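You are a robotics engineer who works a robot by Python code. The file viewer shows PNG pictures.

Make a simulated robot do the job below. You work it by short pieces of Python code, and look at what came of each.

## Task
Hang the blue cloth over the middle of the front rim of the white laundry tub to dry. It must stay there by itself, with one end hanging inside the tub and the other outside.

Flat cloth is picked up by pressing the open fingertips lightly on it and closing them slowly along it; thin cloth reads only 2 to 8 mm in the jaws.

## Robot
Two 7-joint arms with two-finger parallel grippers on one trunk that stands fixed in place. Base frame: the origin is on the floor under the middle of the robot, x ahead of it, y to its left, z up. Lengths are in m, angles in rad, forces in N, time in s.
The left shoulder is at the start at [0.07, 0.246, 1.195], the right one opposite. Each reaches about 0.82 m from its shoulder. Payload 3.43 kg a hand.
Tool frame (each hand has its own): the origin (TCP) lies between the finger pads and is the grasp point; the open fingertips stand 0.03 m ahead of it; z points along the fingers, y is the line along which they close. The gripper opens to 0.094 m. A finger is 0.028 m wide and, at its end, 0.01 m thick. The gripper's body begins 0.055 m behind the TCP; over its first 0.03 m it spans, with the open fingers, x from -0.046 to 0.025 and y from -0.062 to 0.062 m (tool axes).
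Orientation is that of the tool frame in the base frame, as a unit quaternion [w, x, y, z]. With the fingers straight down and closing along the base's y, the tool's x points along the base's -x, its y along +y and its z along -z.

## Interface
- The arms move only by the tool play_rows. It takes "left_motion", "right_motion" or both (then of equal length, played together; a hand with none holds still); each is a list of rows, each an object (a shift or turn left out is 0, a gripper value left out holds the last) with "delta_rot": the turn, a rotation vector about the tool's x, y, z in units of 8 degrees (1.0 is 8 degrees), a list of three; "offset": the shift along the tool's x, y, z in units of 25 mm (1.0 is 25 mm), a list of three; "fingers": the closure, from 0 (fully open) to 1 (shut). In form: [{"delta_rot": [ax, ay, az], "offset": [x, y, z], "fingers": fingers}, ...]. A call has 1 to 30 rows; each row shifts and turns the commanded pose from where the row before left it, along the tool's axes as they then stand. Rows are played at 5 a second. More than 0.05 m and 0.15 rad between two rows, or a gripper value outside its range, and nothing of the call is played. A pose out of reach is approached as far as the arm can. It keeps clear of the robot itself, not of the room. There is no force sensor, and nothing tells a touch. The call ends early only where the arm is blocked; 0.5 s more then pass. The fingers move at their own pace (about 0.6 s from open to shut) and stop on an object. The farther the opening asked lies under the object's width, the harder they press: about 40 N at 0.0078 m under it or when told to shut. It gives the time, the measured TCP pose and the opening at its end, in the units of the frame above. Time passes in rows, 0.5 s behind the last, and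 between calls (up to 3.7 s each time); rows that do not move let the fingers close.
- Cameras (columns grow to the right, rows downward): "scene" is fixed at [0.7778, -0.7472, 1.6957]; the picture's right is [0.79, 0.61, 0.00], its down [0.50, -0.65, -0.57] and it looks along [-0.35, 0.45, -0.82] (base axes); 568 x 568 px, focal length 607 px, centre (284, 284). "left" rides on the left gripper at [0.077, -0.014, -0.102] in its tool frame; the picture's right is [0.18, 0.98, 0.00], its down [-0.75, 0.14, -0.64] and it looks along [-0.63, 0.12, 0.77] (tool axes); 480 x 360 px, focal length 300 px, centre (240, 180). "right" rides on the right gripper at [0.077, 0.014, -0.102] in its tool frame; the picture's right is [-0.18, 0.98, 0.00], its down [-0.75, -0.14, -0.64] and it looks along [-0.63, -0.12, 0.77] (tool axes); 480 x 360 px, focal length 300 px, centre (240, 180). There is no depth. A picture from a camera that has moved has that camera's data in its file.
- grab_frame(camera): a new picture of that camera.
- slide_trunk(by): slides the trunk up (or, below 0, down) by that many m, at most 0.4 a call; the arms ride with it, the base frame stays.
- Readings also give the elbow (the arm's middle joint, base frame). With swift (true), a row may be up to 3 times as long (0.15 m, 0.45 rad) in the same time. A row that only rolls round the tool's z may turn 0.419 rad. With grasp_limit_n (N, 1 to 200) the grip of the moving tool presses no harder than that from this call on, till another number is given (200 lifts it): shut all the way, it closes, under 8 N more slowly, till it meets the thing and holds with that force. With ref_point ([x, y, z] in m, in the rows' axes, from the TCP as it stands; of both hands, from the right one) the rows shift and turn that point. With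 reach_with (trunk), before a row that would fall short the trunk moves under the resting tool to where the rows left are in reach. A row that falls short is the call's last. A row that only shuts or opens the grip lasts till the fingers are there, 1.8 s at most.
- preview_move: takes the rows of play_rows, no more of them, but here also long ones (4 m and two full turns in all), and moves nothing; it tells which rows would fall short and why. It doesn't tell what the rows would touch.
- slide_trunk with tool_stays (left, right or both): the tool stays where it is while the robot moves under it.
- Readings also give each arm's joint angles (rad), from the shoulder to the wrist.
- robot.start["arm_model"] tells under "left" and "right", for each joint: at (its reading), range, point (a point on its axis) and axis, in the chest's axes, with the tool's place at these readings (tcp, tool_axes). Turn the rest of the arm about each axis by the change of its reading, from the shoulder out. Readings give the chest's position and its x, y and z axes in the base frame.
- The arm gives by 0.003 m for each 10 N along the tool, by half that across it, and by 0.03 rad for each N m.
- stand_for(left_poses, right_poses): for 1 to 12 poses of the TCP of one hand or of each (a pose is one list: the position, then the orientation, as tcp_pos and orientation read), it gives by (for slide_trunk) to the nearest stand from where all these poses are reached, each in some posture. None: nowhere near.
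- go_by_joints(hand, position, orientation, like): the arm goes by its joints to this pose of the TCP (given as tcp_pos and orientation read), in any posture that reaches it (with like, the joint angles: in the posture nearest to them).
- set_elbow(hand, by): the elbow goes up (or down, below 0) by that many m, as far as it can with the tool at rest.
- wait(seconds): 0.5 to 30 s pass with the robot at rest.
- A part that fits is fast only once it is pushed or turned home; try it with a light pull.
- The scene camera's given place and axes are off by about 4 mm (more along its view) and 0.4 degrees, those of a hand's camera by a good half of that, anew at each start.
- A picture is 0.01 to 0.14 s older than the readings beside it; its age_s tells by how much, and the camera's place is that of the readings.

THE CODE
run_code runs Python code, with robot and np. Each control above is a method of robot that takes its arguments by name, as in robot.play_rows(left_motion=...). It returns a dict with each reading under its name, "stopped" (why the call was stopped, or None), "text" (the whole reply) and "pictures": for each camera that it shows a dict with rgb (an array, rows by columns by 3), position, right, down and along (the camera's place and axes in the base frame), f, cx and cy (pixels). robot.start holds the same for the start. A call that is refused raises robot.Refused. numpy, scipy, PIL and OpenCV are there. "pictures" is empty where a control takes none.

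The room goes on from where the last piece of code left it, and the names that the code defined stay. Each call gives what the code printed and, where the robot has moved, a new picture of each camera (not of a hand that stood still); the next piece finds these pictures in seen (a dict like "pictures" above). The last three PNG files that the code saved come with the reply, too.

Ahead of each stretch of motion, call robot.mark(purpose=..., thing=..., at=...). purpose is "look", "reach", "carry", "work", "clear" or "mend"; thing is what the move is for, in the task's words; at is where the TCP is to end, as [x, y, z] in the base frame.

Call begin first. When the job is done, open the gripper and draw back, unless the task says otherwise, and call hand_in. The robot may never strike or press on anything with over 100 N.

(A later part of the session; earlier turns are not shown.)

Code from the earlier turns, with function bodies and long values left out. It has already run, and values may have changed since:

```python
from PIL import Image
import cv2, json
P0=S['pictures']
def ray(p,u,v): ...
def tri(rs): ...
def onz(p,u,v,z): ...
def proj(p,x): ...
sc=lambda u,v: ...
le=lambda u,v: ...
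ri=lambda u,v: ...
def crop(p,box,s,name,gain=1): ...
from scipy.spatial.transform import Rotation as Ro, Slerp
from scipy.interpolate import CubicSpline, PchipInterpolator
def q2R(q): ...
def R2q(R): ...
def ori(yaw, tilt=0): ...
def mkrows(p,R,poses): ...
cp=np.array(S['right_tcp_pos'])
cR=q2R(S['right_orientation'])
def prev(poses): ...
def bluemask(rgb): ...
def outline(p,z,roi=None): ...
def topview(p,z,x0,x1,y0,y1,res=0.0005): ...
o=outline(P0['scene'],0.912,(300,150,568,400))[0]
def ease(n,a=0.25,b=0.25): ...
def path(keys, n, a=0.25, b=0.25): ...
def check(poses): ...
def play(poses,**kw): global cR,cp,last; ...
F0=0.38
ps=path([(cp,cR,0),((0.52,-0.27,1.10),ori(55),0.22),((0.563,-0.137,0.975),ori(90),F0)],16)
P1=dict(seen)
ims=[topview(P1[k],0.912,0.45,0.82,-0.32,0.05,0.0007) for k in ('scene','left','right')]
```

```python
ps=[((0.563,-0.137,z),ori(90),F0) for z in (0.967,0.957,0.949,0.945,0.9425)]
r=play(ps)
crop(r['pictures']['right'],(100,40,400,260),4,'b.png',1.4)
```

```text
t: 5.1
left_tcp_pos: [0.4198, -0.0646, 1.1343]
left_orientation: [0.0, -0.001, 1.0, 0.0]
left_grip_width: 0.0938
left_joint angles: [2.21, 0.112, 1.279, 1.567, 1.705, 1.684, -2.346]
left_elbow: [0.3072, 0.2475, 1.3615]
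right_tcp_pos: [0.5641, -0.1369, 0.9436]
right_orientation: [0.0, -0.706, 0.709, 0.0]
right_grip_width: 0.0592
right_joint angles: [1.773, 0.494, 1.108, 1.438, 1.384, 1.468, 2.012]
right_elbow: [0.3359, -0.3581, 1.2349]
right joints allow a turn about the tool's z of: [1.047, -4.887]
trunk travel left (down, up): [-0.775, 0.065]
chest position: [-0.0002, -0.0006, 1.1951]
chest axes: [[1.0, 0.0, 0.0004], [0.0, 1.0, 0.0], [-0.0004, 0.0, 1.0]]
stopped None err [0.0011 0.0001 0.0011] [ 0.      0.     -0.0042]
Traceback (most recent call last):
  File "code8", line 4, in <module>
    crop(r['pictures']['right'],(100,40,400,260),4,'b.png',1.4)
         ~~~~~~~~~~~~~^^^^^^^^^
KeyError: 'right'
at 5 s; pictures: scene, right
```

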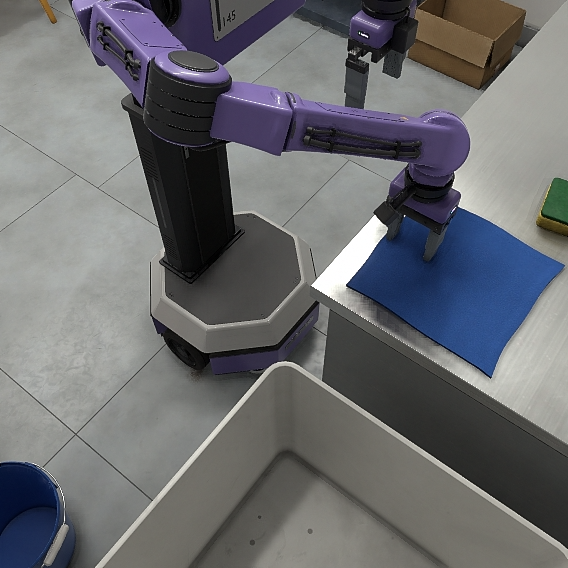

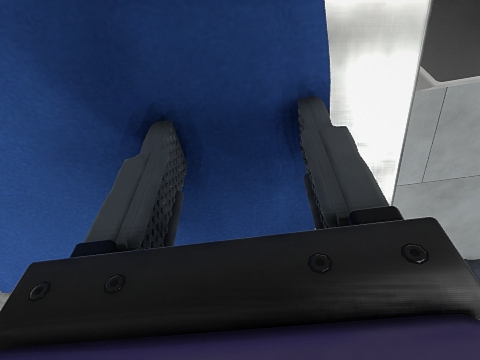

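```python
P2=dict(seen)
crop(P2['right'],(100,40,400,260),4,'b.png',1.8)
# height of the cloth from the parallax of its weave between the two hand pictures
g=lambda im:cv2.GaussianBlur(im[...,2].astype(np.float32),(0,0),1.5)-cv2.GaussianBlur(im[...,2].astype(np.float32),(0,0),8)
def tv(p,z,x0,x1,y0,y1,res=0.0004):
    xs=np.arange(x1,x0,-res);ys=np.arange(y1,y0,-res)
    X,Y=np.meshgrid(xs,ys,indexing='ij');Pp=np.stack([X,Y,np.full_like(X,z)],-1)-np.array(p['position'])
    a=Pp@np.array(p['along']);u=p['cx']+p['f']*(Pp@np.array(p['right']))/a-.5;v=p['cy']+p['f']*(Pp@np.array(p['down']))/a-.5
    return cv2.remap(p['rgb'],u.astype(np.float32),v.astype(np.float32),cv2.INTER_CUBIC)
for z in np.arange(0.904,0.922,0.001):
    a=g(tv(P1['right'],z,0.635,0.68,-0.17,-0.12));b=g(tv(P2['right'],z,0.635,0.68,-0.17,-0.12))
    print(round(z,3),round(float(np.corrcoef(a.ravel(),b.ravel())[0,1]),3))
```

```text
0.904 0.6
0.905 0.369
0.906 0.236
0.907 0.18
0.908 0.159
0.909 0.136
0.91 0.101
0.911 0.072
0.912 0.03
0.913 0.006
0.914 0.014
0.915 0.002
0.916 -0.006
0.917 -0.012
0.918 -0.017
0.919 -0.02
0.92 -0.028
0.921 -0.045
0.922 -0.07
at 5 s; pictures: b.png
```

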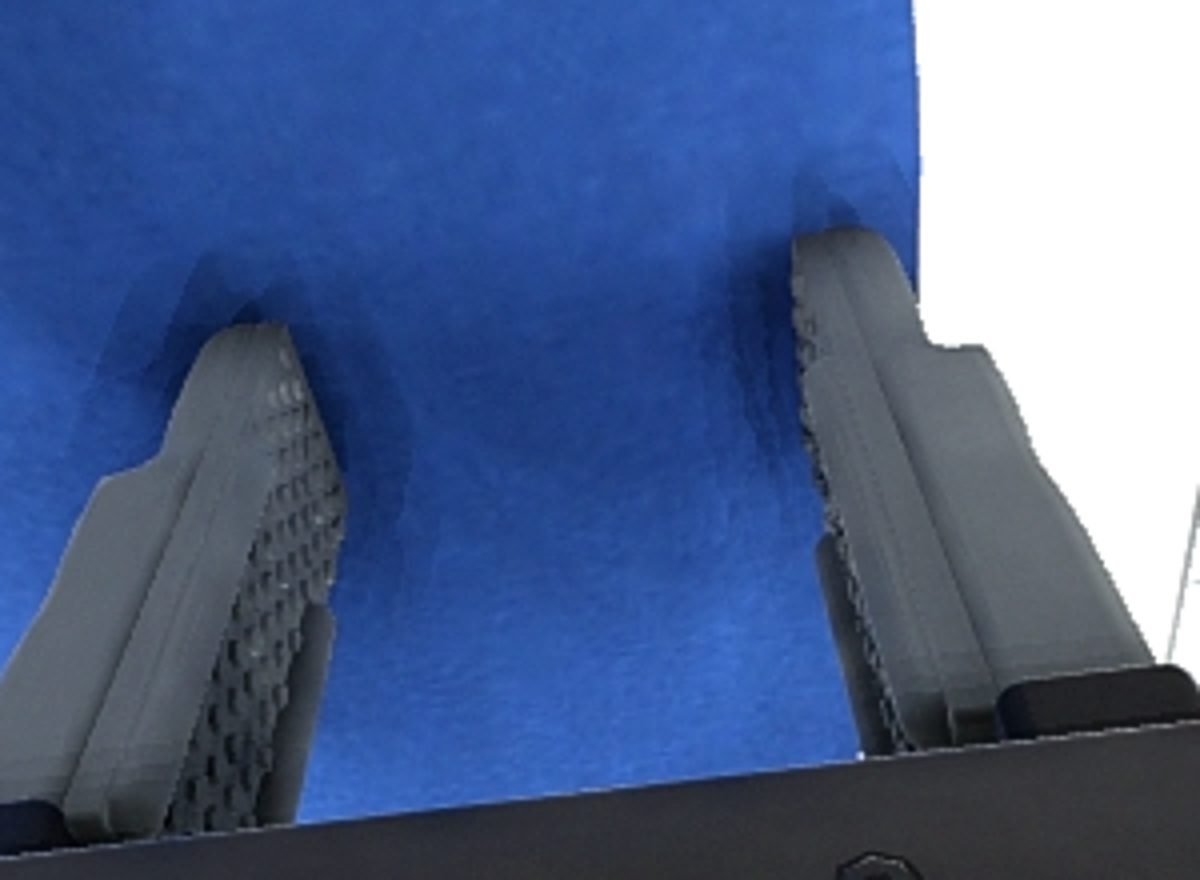

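```python
pa,pb=P1['right'],P2['right']
print({a:np.round(b,4) for a,b in pb.items() if a!='rgb'})
for box in [(0.635,0.68,-0.17,-0.12),(0.545,0.585,-0.175,-0.15),(0.55,0.585,-0.125,-0.07),(0.60,0.65,-0.18,-0.155),(0.67,0.72,-0.14,-0.09)]:
    zs=np.arange(0.885,0.925,0.001);cs=[]
    for z in zs:
        a=g(tv(pa,z,*box));b=g(tv(pb,z,*box));cs.append(np.corrcoef(a.ravel(),b.ravel())[0,1])
    i=np.argmax(cs);z=zs[i]
    a=g(tv(pa,z,*box));b=g(tv(pb,z,*box))
    print(box,round(z,3),round(cs[i],2),cv2.phaseCorrelate(a,b))
print(robot.grab_frame(camera='left')['text'])
PL=robot.grab_frame(camera='left')['pictures']['left']
crop(PL,(110,80,250,200),8,'a.png',1.6)
crop(P2['scene'],(360,190,480,290),9,'c.png',1.6)
for s in (-1,1):
  for t in (-1,1):
    x=np.array([0.5641+s*0.0296,-0.1369+t*0.012,0.9136]);print(s,t,(proj(pb,x)-[100,40])*4,(proj(P2['scene'],x)-[360,190])*9,(proj(PL,x)-[110,80])*8)
```

```text
{'position': array([ 0.5482, -0.2126,  1.0452]), 'right': array([-0.9824,  0.1863, -0.0014]), 'down': array([0.1417, 0.7521, 0.6435]), 'along': array([ 0.121 ,  0.6321, -0.7653]), 'f': np.float64(300.1), 'cx': np.float64(240.0), 'cy': np.float64(180.0), 'age_s': np.float64(0.028)}
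(0.635, 0.68, -0.17, -0.12) 0.903 0.68 ((-1.7957675078284296, -0.6251884394590519), 0.391219371308883)
(0.545, 0.585, -0.175, -0.15) 0.912 0.54 ((0.09971593006140367, 2.08193857385983), 0.1721475024521351)
(0.55, 0.585, -0.125, -0.07) 0.911 0.48 ((-0.7787418980611562, 3.1133742736917327), 0.17869108076448795)
(0.6, 0.65, -0.18, -0.155) 0.902 0.5 ((-1.0078514864269223, 0.3177830285781056), 0.5140588046051562)
(0.67, 0.72, -0.14, -0.09) 0.908 0.14 ((-54.68169666902905, -62.67965875265769), 0.0013456344604492188)
taken
-1 -1 [779.8005 226.4094] [269.5499 480.1491] [347.4455 316.0907]
-1 1 [792.9583 399.4189] [338.9786 399.5273] [509.0092 342.5848]
1 -1 [292.4602 311.4652] [551.3675 639.1957] [346.2944 630.9596]
1 1 [350.7693 468.8263] [619.1666 555.1517] [492.7583 652.7415]
at 5 s; pictures: a.png, c.png
```

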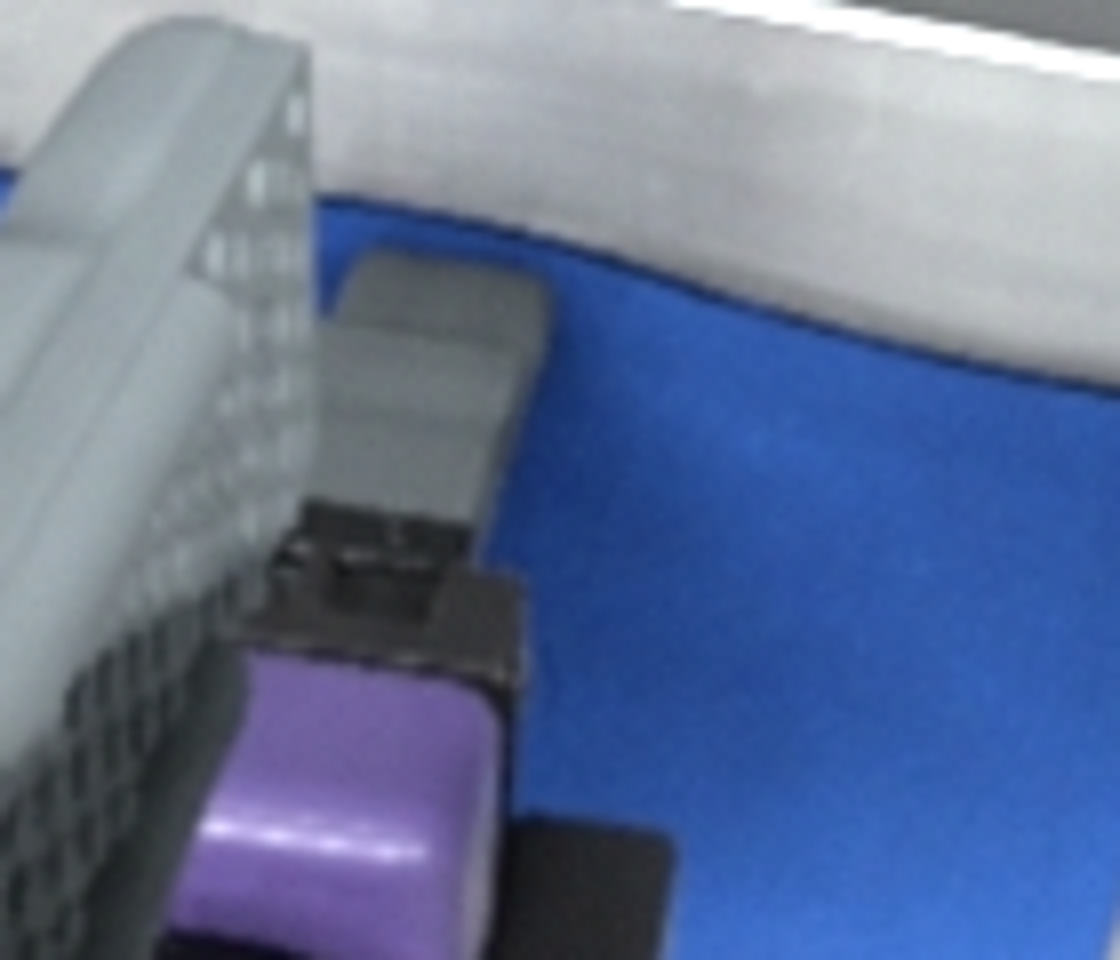

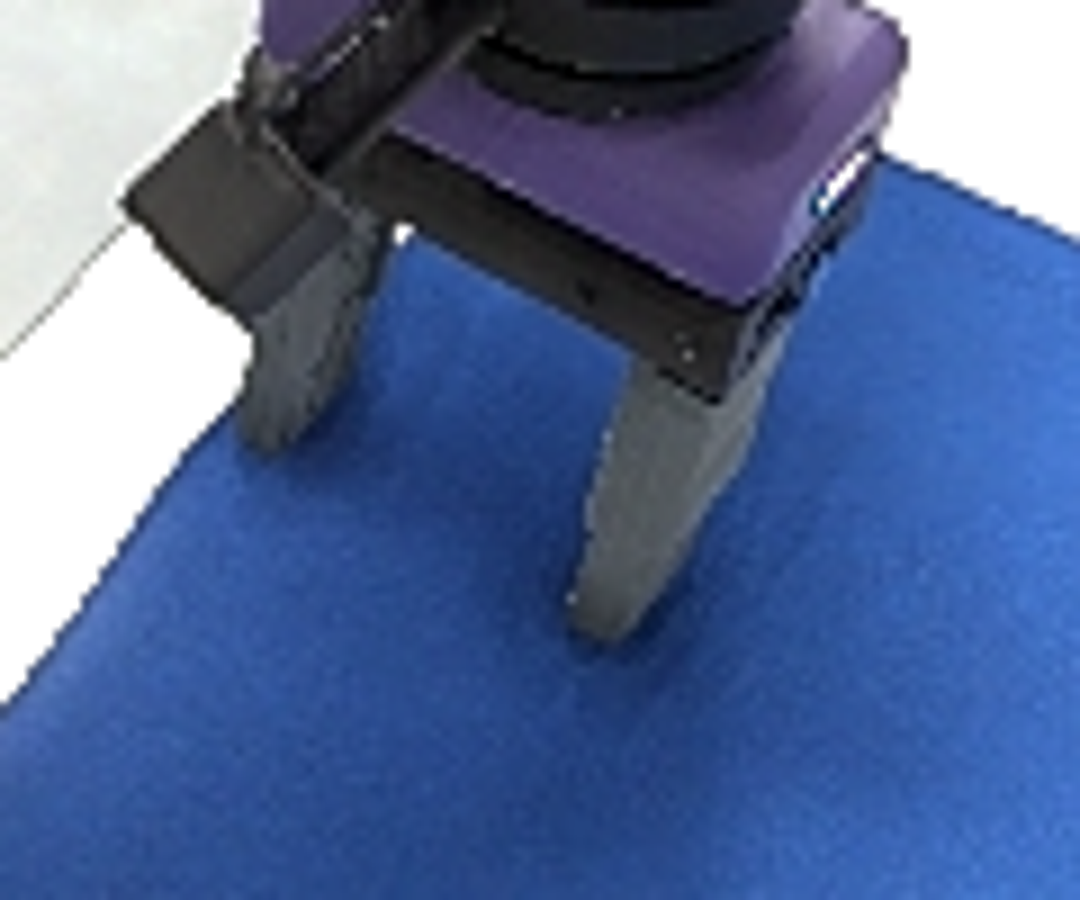

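```python
r=play([((0.563,-0.137,0.940),ori(90),F0)])
```

```text
t: 5.6
left_tcp_pos: [0.4179, -0.065, 1.1342]
left_orientation: [0.001, -0.001, 1.0, 0.0]
left_grip_width: 0.0938
left_joint angles: [2.21, 0.112, 1.279, 1.567, 1.705, 1.682, -2.346]
left_elbow: [0.3072, 0.2475, 1.3615]
right_tcp_pos: [0.5643, -0.1369, 0.9437]
right_orientation: [0.002, -0.706, 0.709, -0.001]
right_grip_width: 0.0592
right_joint angles: [1.772, 0.492, 1.108, 1.435, 1.384, 1.466, 2.014]
right_elbow: [0.3328, -0.3599, 1.2345]
right joints allow a turn about the tool's z of: [1.047, -4.887]
trunk travel left (down, up): [-0.775, 0.065]
chest position: [-0.0009, -0.0007, 1.1954]
chest axes: [[1.0, -0.0001, 0.0009], [0.0001, 1.0, 0.0], [-0.0009, 0.0, 1.0]]
stopped None err [0.0013 0.0001 0.0037] [ 0.0014 -0.0042 -0.0042]
at 6 s; pictures: scene
```

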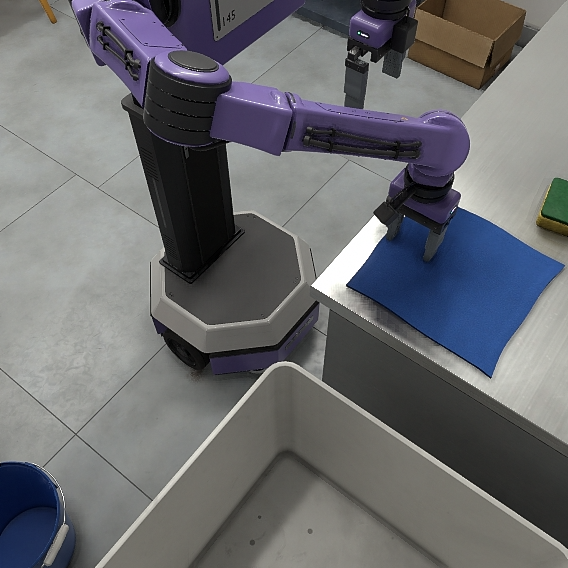

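```python
robot.mark(purpose='reach',thing='blue cloth',at=[0.563,-0.137,0.943])
ps=[((0.563,-0.137,0.941),ori(90),f) for f in np.linspace(F0,1,11)[1:]]
r=play(ps)
P3={k:robot.grab_frame(camera=k)['pictures'][k] for k in ('scene','right','left')}
crop(P3['right'],(0,0,480,360),2,'b.png',1.6)
crop(P3['scene'],(320,160,568,390),4,'c.png',1.4)
crop(P3['left'],(30,60,290,240),4,'a.png',1.4)
```

```text
t: 13.0
left_tcp_pos: [0.4184, -0.0648, 1.1341]
left_orientation: [0.0, -0.001, 1.0, 0.0]
left_grip_width: 0.0938
left_joint angles: [2.21, 0.112, 1.279, 1.567, 1.705, 1.684, -2.346]
left_elbow: [0.3072, 0.2475, 1.3615]
right_tcp_pos: [0.5638, -0.135, 0.9446]
right_orientation: [0.001, -0.706, 0.708, -0.003]
right_grip_width: 0.0062
right_joint angles: [1.775, 0.49, 1.107, 1.442, 1.379, 1.466, 2.023]
right_elbow: [0.3347, -0.3574, 1.2363]
right joints allow a turn about the tool's z of: [1.047, -4.887]
trunk travel left (down, up): [-0.775, 0.065]
chest position: [-0.0004, 0.0004, 1.1953]
chest axes: [[1.0, 0.0, 0.0004], [0.0, 1.0, -0.0002], [-0.0004, 0.0002, 1.0]]
stopped None err [0.0008 0.002  0.0036] [-0.0028 -0.0057 -0.0028]
at 13 s; pictures: scene, right, b.png, c.png, a.png
```

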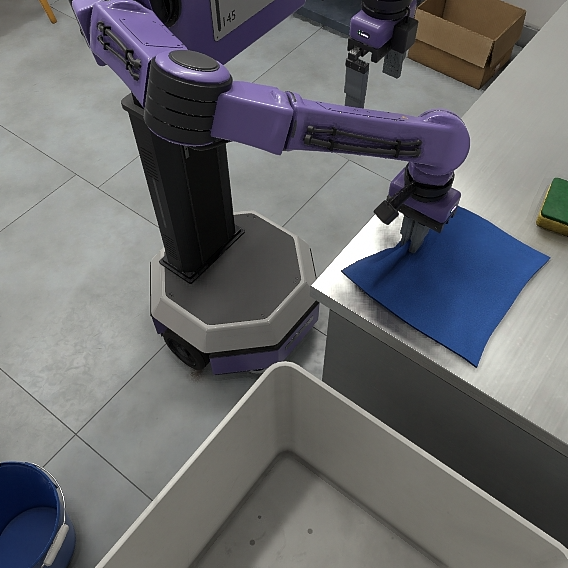

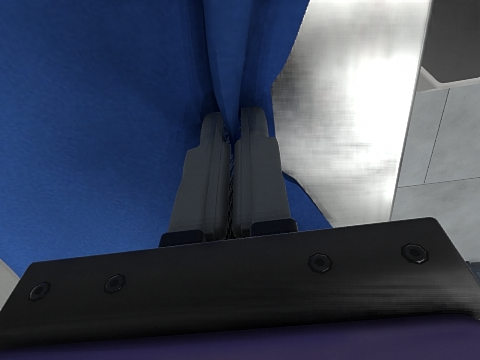

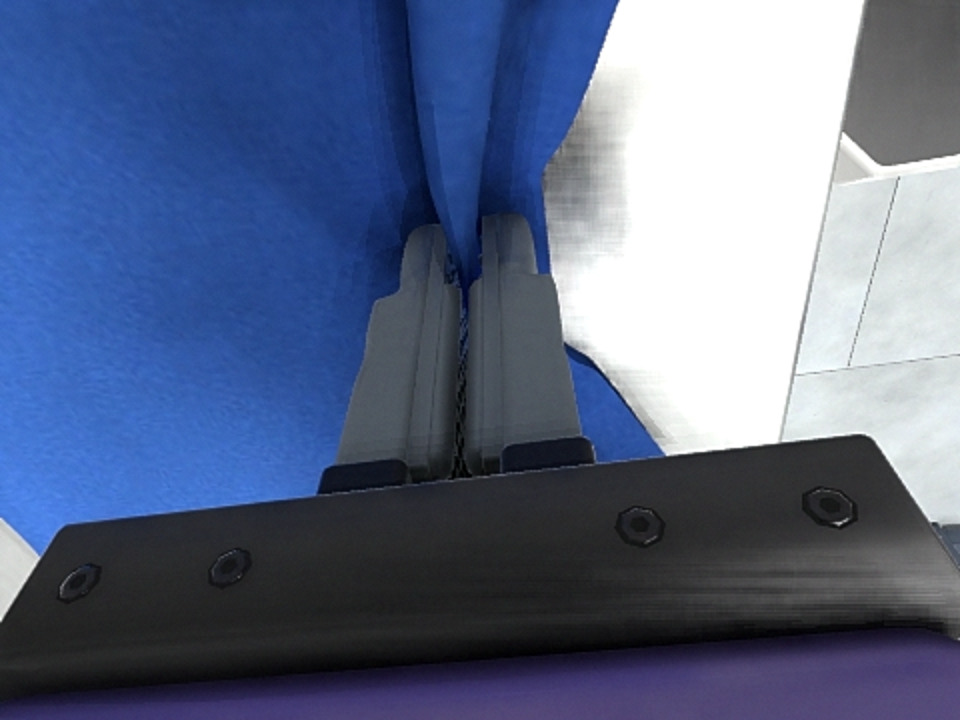

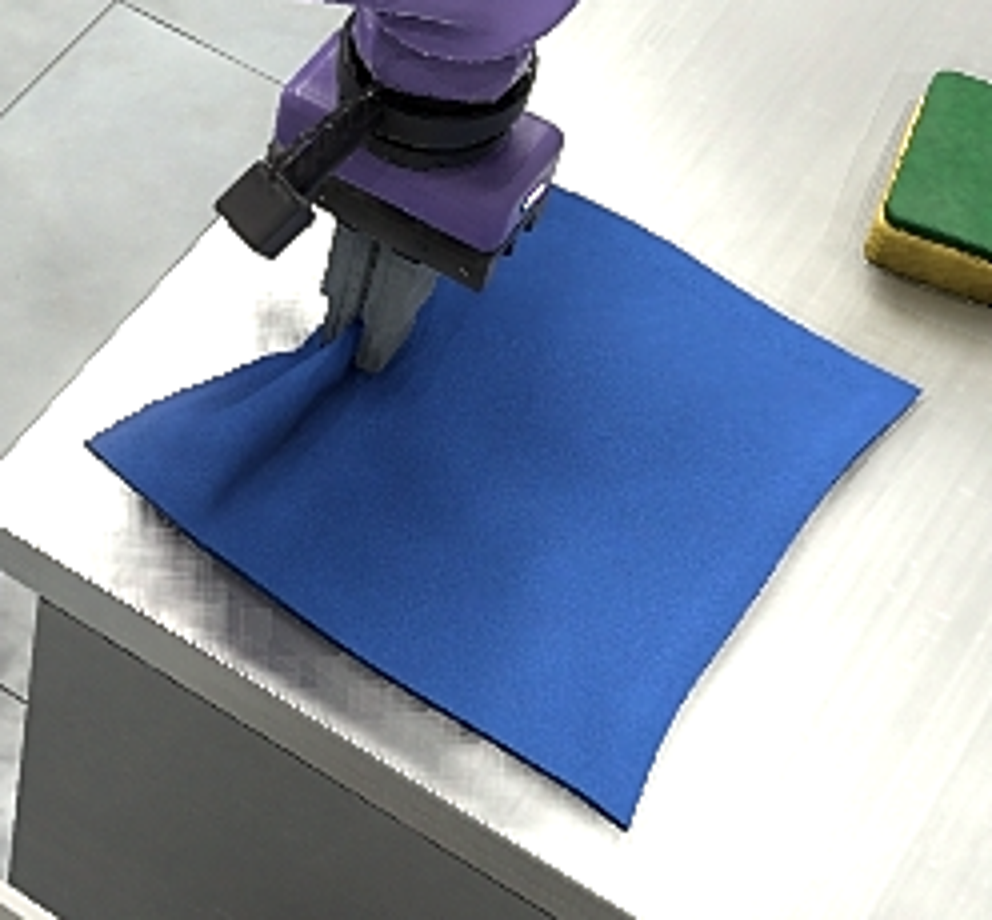

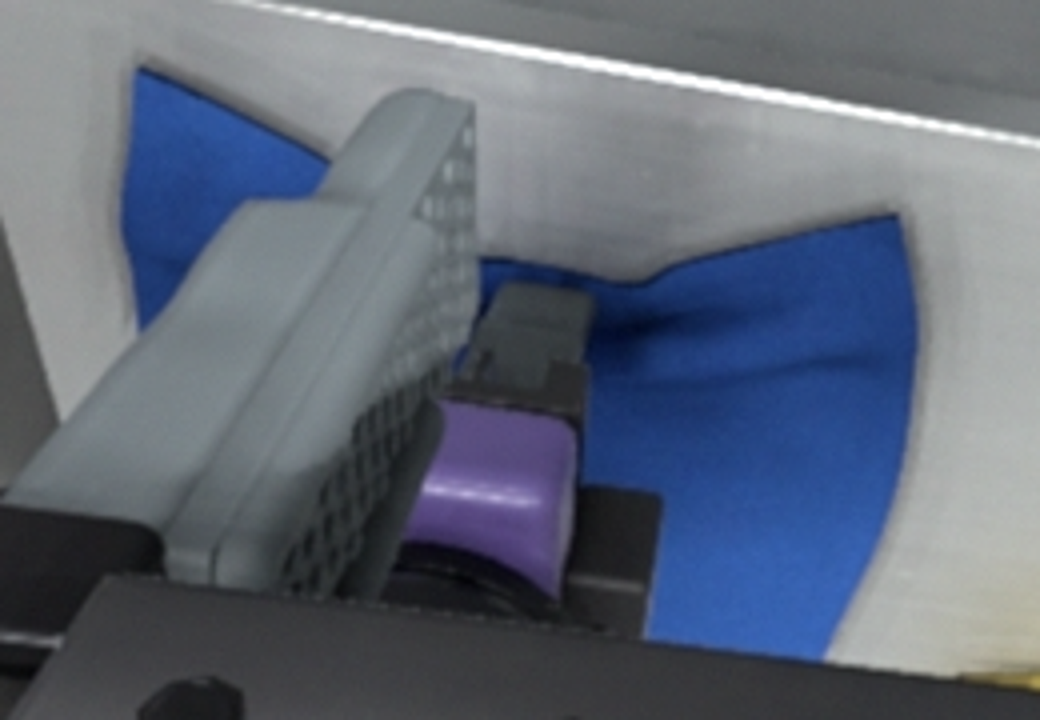

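```python
ps=path([(cp,cR,1),((0.575,-0.142,1.02),ori(90,3),1),((0.605,-0.175,1.125),ori(90,12),1),((0.61,-0.27,1.18),ori(90,20),1),((0.60,-0.40,1.175),ori(90,26),1)],18,0.3,0.3)
check(ps)
rest=[((0.575,-0.68,1.10),ori(90,32),None),((0.56,-0.68,1.0),ori(90,30),None),((0.47,-0.68,0.98),ori(90,25),None),((0.44,-0.68,0.87),ori(90,20),None)]
prev([ps[5],ps[9],ps[-1]]+rest)
robot.mark(purpose='carry',thing='blue cloth',at=[0.44,-0.68,0.87])
r=play(ps)
P4={k:robot.grab_frame(camera=k)['pictures'][k] for k in ('scene','right','left')}
crop(P4['right'],(0,0,480,360),2,'b.png',1.5)
crop(P4['scene'],(180,180,480,480),4,'c.png',1.4)
crop(P4['left'],(0,0,480,360),2,'a.png',1.4)
```

```text
max step 0.0375 0.0474 18
every row is in reach
every row is in reach
t: 17.0
left_tcp_pos: [0.4193, -0.0639, 1.1336]
left_orientation: [0.0, -0.001, 1.0, 0.0]
left_grip_width: 0.0938
left_joint angles: [2.21, 0.112, 1.279, 1.567, 1.705, 1.684, -2.346]
left_elbow: [0.3072, 0.2475, 1.3615]
right_tcp_pos: [0.5999, -0.4003, 1.1733]
right_orientation: [0.158, -0.688, 0.69, -0.16]
right_grip_width: 0.0065
right_joint angles: [2.279, 1.091, 1.061, 1.518, 1.251, 1.545, 1.497]
right_elbow: [0.2011, -0.4899, 1.2865]
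right joints allow a turn about the tool's z of: [1.571, -4.538]
trunk travel left (down, up): [-0.775, 0.065]
chest position: [-0.0006, -0.0004, 1.195]
chest axes: [[1.0, 0.0, -0.0002], [0.0, 1.0, 0.0004], [0.0002, -0.0004, 1.0]]
stopped None err [-0.0001 -0.0003 -0.0017] [-0.0021  0.0002 -0.0034]
at 19 s; pictures: scene, right, b.png, c.png, a.png
```

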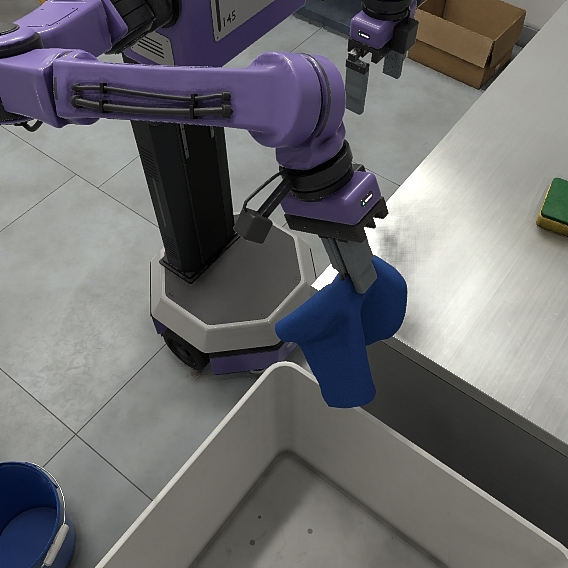

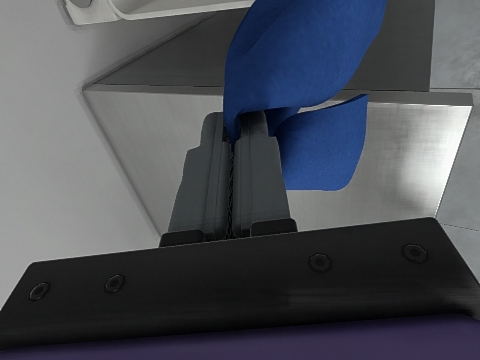

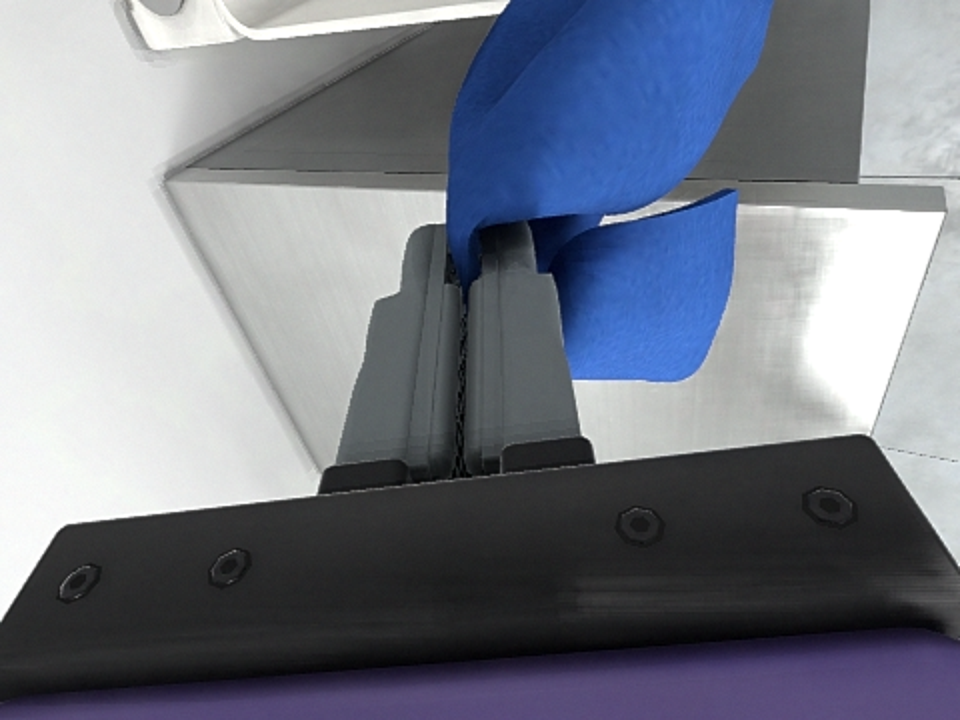

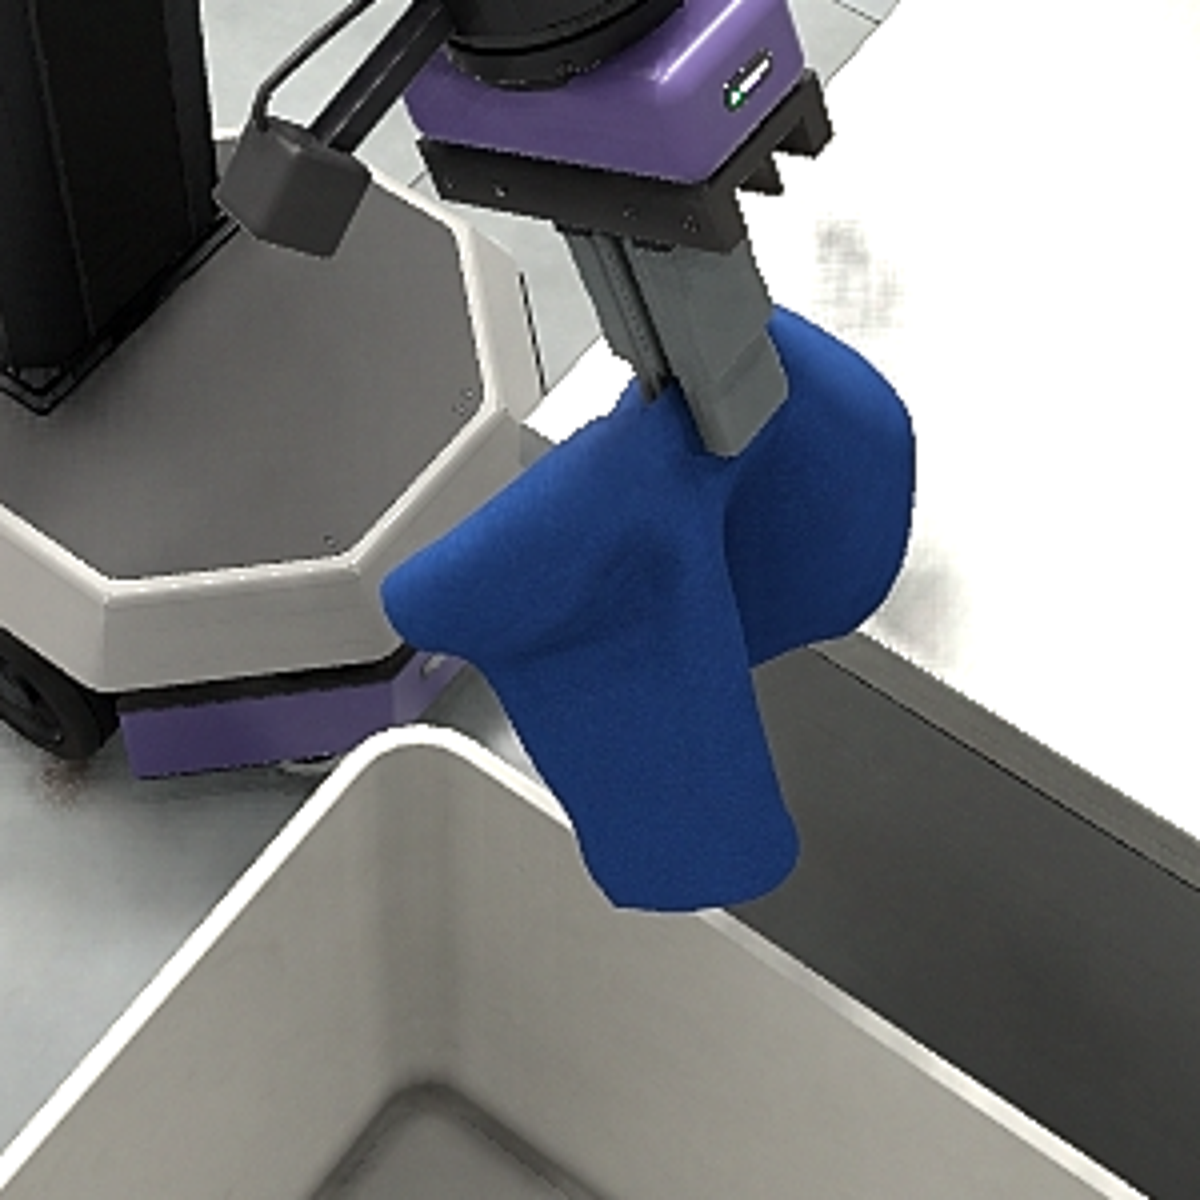

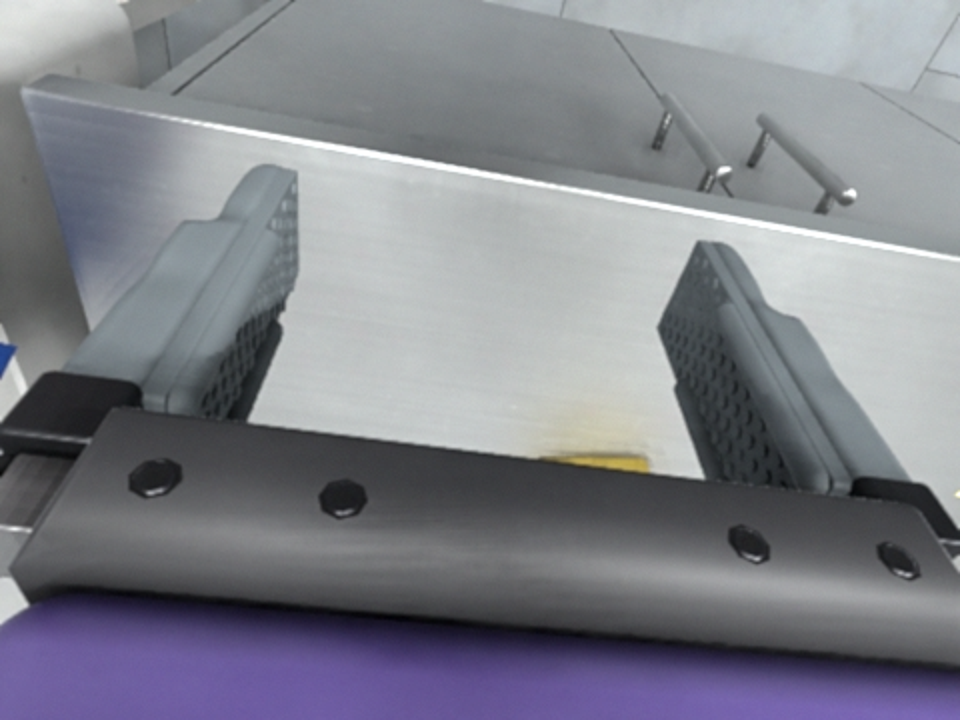

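```python
tip=np.array(last['right_tcp_pos'])+cR.apply([0,0,0.03]);print('tip',tip)
def onsph(p,u,v,c,rad):
    o,d=ray(p,u,v);b=(c-o)@d;h=b*b-((c-o)@(c-o)-rad*rad)
    return [o+d*(b+s*np.sqrt(max(h,0)))-c for s in (-1,1)]
for rad in (0.11,0.125):
    print('left wing corner',onsph(P4['right'],368,95,tip,rad)[1],' left wing apex',onsph(P4['right'],343,190,tip,rad)[1],' right wing apex',onsph(P4['scene'],276,327,tip,rad))
print('bottom right corner',onsph(P4['scene'],180+615/4,180+905/4,tip,0.225)[1])
print('bottom right fold',onsph(P4['scene'],180+797/4,180+860/4,tip,0.195)[1])
print('bottom left fold',onsph(P4['scene'],180+900/4,180+560/4,tip,0.195)[1])
print('left cam corner',onsph(P4['left'],8,174,tip,0.225))
```

```text
tip [ 0.6131 -0.4003  1.1463]
left wing corner [-0.0488  0.0272 -0.0948]  left wing apex [-0.0415  0.0842 -0.0573]  right wing apex [array([-0.0345, -0.103 ,  0.0171]), array([-0.063 , -0.0681, -0.059 ])]
left wing corner [-0.0471  0.0349 -0.1104]  left wing apex [-0.0393  0.096  -0.0698]  right wing apex [array([-0.0249, -0.1148,  0.0428]), array([-0.0726, -0.0564, -0.0847])]
bottom right corner [ 0.0154 -0.0442 -0.2201]
bottom right fold [ 0.0601 -0.0086 -0.1853]
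bottom left fold [ 0.0305  0.0983 -0.1656]
left cam corner [array([-0.1056,  0.1821, -0.0794]), array([ 0.0237,  0.0726, -0.2117])]
at 19 s; pictures: none, as the robot has not moved
```

```python
print('drain',onz(P0['right'],550/3,452/3,0.554))
Y=-0.682
ps=path([(cp,cR,1),((0.595,-0.56,1.125),ori(90,30),1),((0.57,-0.665,1.05),ori(90,30),1),((0.53,Y,1.017),ori(90,28),1),((0.478,Y,1.008),ori(90,25),1)],20,0.2,0.5)
check(ps)
r=play(ps)
P5={k:robot.grab_frame(camera=k)['pictures'][k] for k in ('scene','right')}
crop(P5['right'],(0,0,480,360),2,'b.png',1.5)
crop(P5['scene'],(40,340,300,568),4,'c.png',1.4)
```

```text
drain [ 0.7719 -0.6803  0.554 ]
max step 0.0337 0.0158 20
every row is in reach
t: 27.6
left_tcp_pos: [0.4192, -0.0639, 1.1336]
left_orientation: [0.0, -0.001, 1.0, 0.0]
left_grip_width: 0.0938
left_joint angles: [2.21, 0.11, 1.279, 1.567, 1.705, 1.684, -2.346]
left_elbow: [0.3072, 0.2475, 1.3615]
right_tcp_pos: [0.477, -0.6815, 1.0064]
right_orientation: [0.155, -0.689, 0.691, -0.154]
right_grip_width: 0.0064
right_joint angles: [2.091, 1.597, 1.021, 1.236, 1.36, 1.33, 0.803]
right_elbow: [0.0945, -0.5355, 1.1887]
right joints allow a turn about the tool's z of: [2.094, -3.665]
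trunk travel left (down, up): [-0.775, 0.065]
chest position: [-0.0006, -0.0004, 1.195]
chest axes: [[1.0, 0.0, -0.0001], [0.0, 1.0, 0.0004], [0.0001, -0.0004, 1.0]]
stopped None err [-0.001   0.0005 -0.0016] [ 0.002  -0.0042 -0.0025]
at 28 s; pictures: scene, right, b.png, c.png
```

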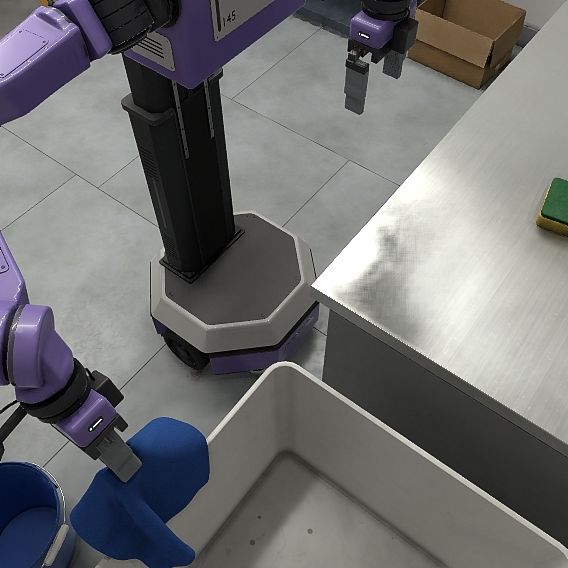

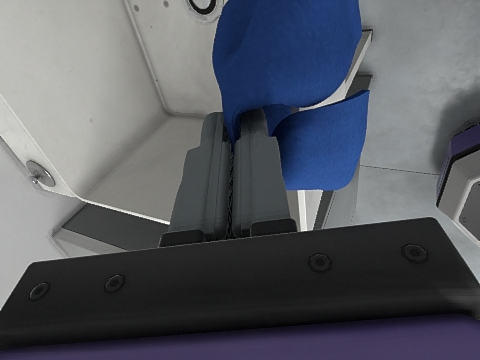

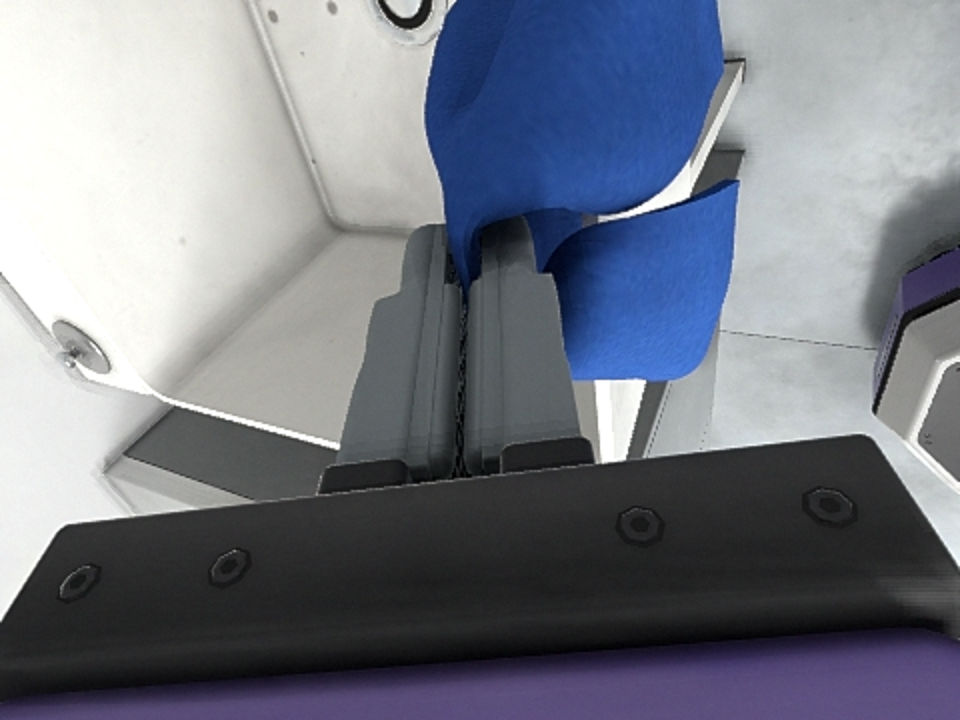

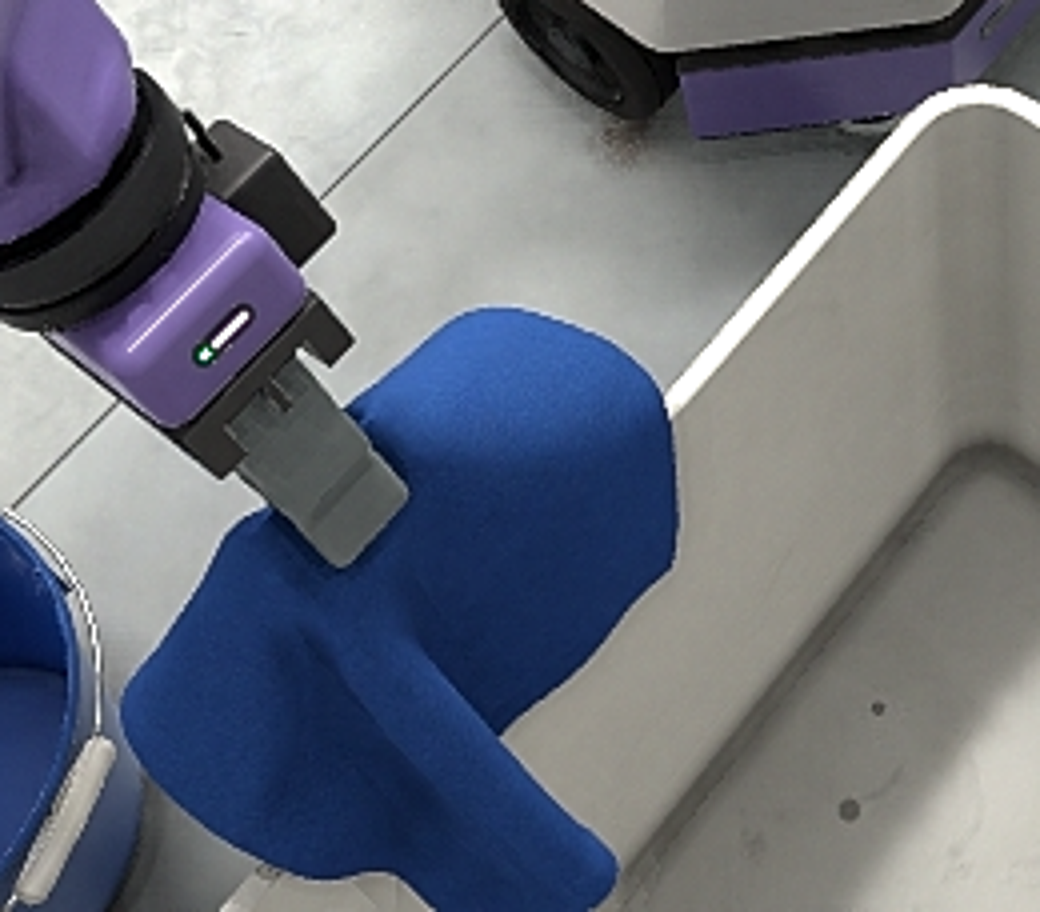

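```python
def attip(x,z,t,y=None,f=1):
    R=ori(90,t);return (np.array([x,Y if y is None else y,z])-R.apply([0,0,0.03]),R,f)
ps=path([(cp,cR,1),attip(0.484,0.94,25),attip(0.468,0.91,25),attip(0.452,0.893,25)],10,0.25,0.3)
check(ps)
r=play(ps)
P6={k:robot.grab_frame(camera=k)['pictures'][k] for k in ('scene','right')}
crop(P6['right'],(0,0,480,360),2,'b.png',1.5)
crop(P6['scene'],(40,340,300,568),4,'c.png',1.4)
```

```text
max step 0.0138 0.0 10
every row is in reach
t: 30.5
left_tcp_pos: [0.4193, -0.0638, 1.1336]
left_orientation: [0.0, -0.001, 1.0, 0.0]
left_grip_width: 0.0938
left_joint angles: [2.21, 0.112, 1.279, 1.567, 1.705, 1.684, -2.346]
left_elbow: [0.3072, 0.2475, 1.3615]
right_tcp_pos: [0.4395, -0.681, 0.9196]
right_orientation: [0.155, -0.689, 0.691, -0.154]
right_grip_width: 0.0064
right_joint angles: [2.011, 1.696, 0.894, 1.311, 1.485, 1.075, 0.829]
right_elbow: [0.0668, -0.5343, 1.173]
right joints allow a turn about the tool's z of: [2.094, -3.84]
trunk travel left (down, up): [-0.775, 0.065]
chest position: [-0.0006, -0.0003, 1.195]
chest axes: [[1.0, 0.0, -0.0002], [0.0, 1.0, 0.0003], [0.0002, -0.0003, 1.0]]
stopped None err [ 0.0002  0.001  -0.0006] [ 0.002  -0.0042 -0.0025]
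at 31 s; pictures: scene, right, b.png, c.png
```

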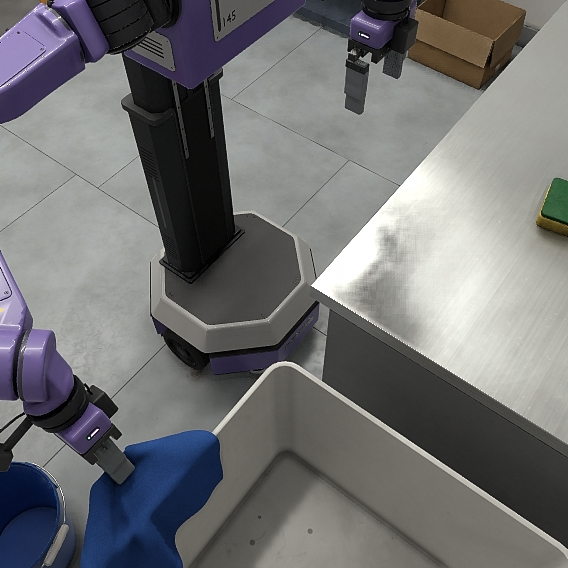

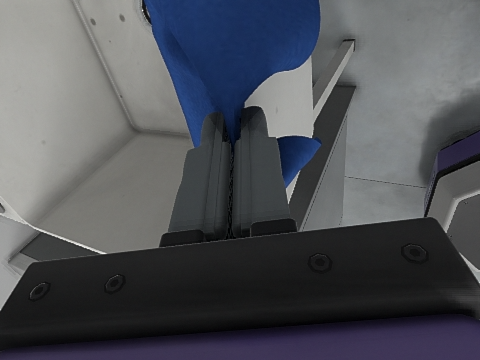

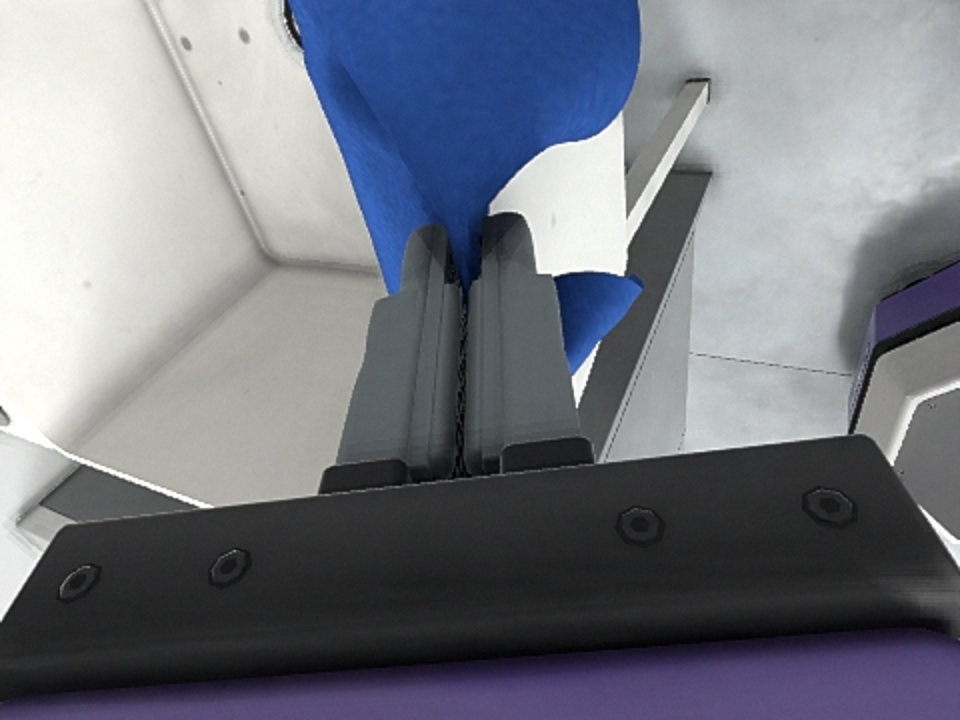

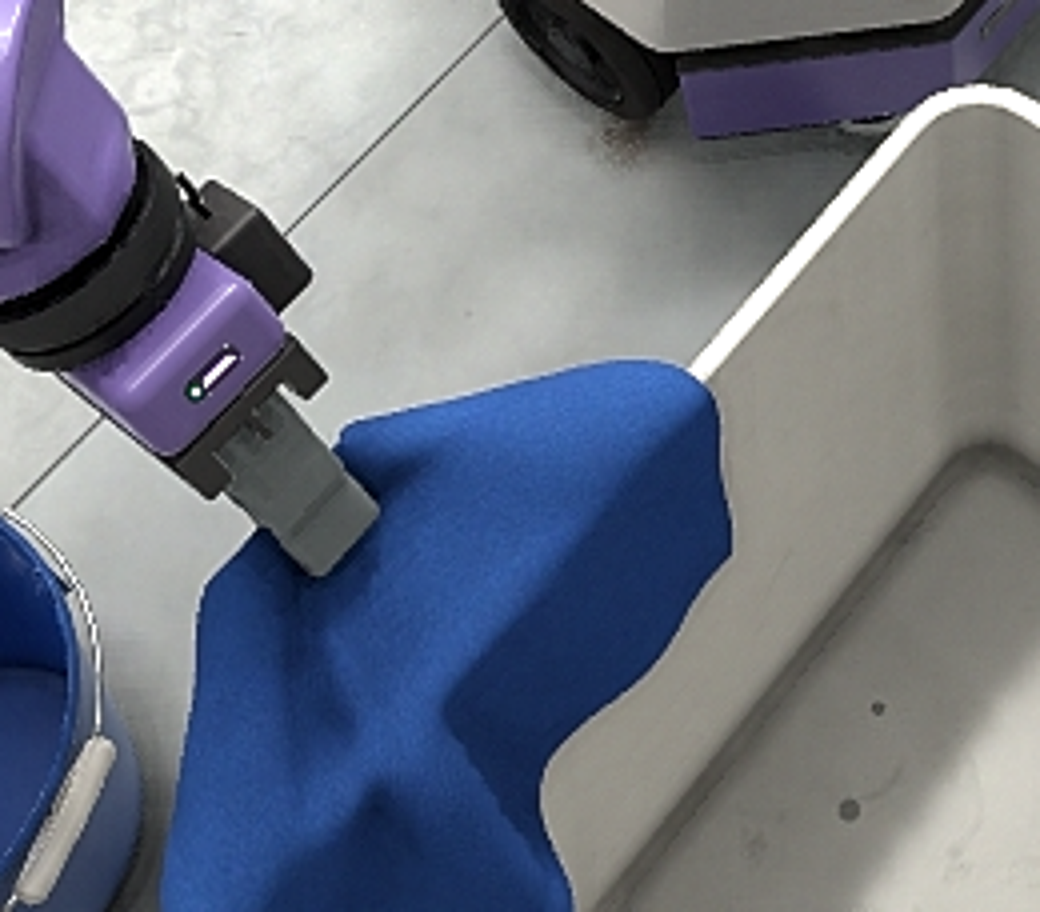

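```python
def onx(p,u,v,x):
    o,d=ray(p,u,v);return o+d*(x-o[0])/d[0]
for u,v in [(731,553),(660,655),(590,718),(542,790),(572,895)]:
    print((u,v),[onx(P6['scene'],40+u/4,340+v/4,x) for x in (0.515,0.53,0.55)])
print('left edge on rim',onz(P6['scene'],40+700/4,340+378/4,0.865))
for u,v in [(450,700),(560,570),(700,400)]: print(onz(P6['scene'],40+u/4,340+v/4,0.865))
```

```text
(731, 553) [array([ 0.515 , -0.5704,  0.7061]), array([ 0.53  , -0.5805,  0.7626]), array([ 0.55  , -0.594 ,  0.8379])]
(660, 655) [array([ 0.515 , -0.616 ,  0.6899]), array([ 0.53  , -0.6235,  0.7473]), array([ 0.55  , -0.6335,  0.8239])]
(590, 718) [array([ 0.515 , -0.6532,  0.7111]), array([ 0.53  , -0.6585,  0.7673]), array([ 0.55  , -0.6657,  0.8422])]
(542, 790) [array([ 0.515 , -0.683 ,  0.6976]), array([ 0.53  , -0.6866,  0.7546]), array([ 0.55  , -0.6915,  0.8306])]
(572, 895) [array([ 0.515 , -0.6966,  0.5442]), array([ 0.53  , -0.6995,  0.61  ]), array([ 0.55  , -0.7033,  0.6976])]
left edge on rim [ 0.5078 -0.5588  0.865 ]
[ 0.5157 -0.6919  0.865 ]
[ 0.5151 -0.6387  0.865 ]
[ 0.5131 -0.5649  0.865 ]
at 31 s; pictures: none, as the robot has not moved
```

```python
ps=path([(cp,cR,1),attip(0.446,0.868,22),attip(0.453,0.840,18)],6,0.3,0.3)
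check(ps)
robot.mark(purpose='carry',thing='blue cloth',at=np.round(ps[-1][0],3).tolist())
r=play(ps)
P7={k:robot.grab_frame(camera=k)['pictures'][k] for k in ('scene','right')}
crop(P7['right'],(0,0,480,360),2,'b.png',1.5)
crop(P7['scene'],(40,340,300,568),4,'c.png',1.4)
```

```text
max step 0.0124 0.0308 6
every row is in reach
t: 32.7
left_tcp_pos: [0.4193, -0.0638, 1.1336]
left_orientation: [0.0, -0.001, 1.0, 0.0]
left_grip_width: 0.0938
left_joint angles: [2.21, 0.112, 1.279, 1.567, 1.705, 1.684, -2.346]
left_elbow: [0.3072, 0.2475, 1.3615]
right_tcp_pos: [0.443, -0.6818, 0.8672]
right_orientation: [0.114, -0.697, 0.699, -0.112]
right_grip_width: 0.0064
right_joint angles: [1.904, 1.497, 0.731, 1.155, 1.728, 0.972, 0.808]
right_elbow: [0.1151, -0.5356, 1.1871]
right joints allow a turn about the tool's z of: [2.094, -3.665]
trunk travel left (down, up): [-0.775, 0.065]
chest position: [-0.0006, -0.0003, 1.195]
chest axes: [[1.0, 0.0, -0.0001], [0.0, 1.0, 0.0003], [0.0001, -0.0003, 1.0]]
stopped None err [-0.0007  0.0002 -0.0013] [ 0.0032 -0.0068 -0.0024]
at 33 s; pictures: scene, right, b.png, c.png
```

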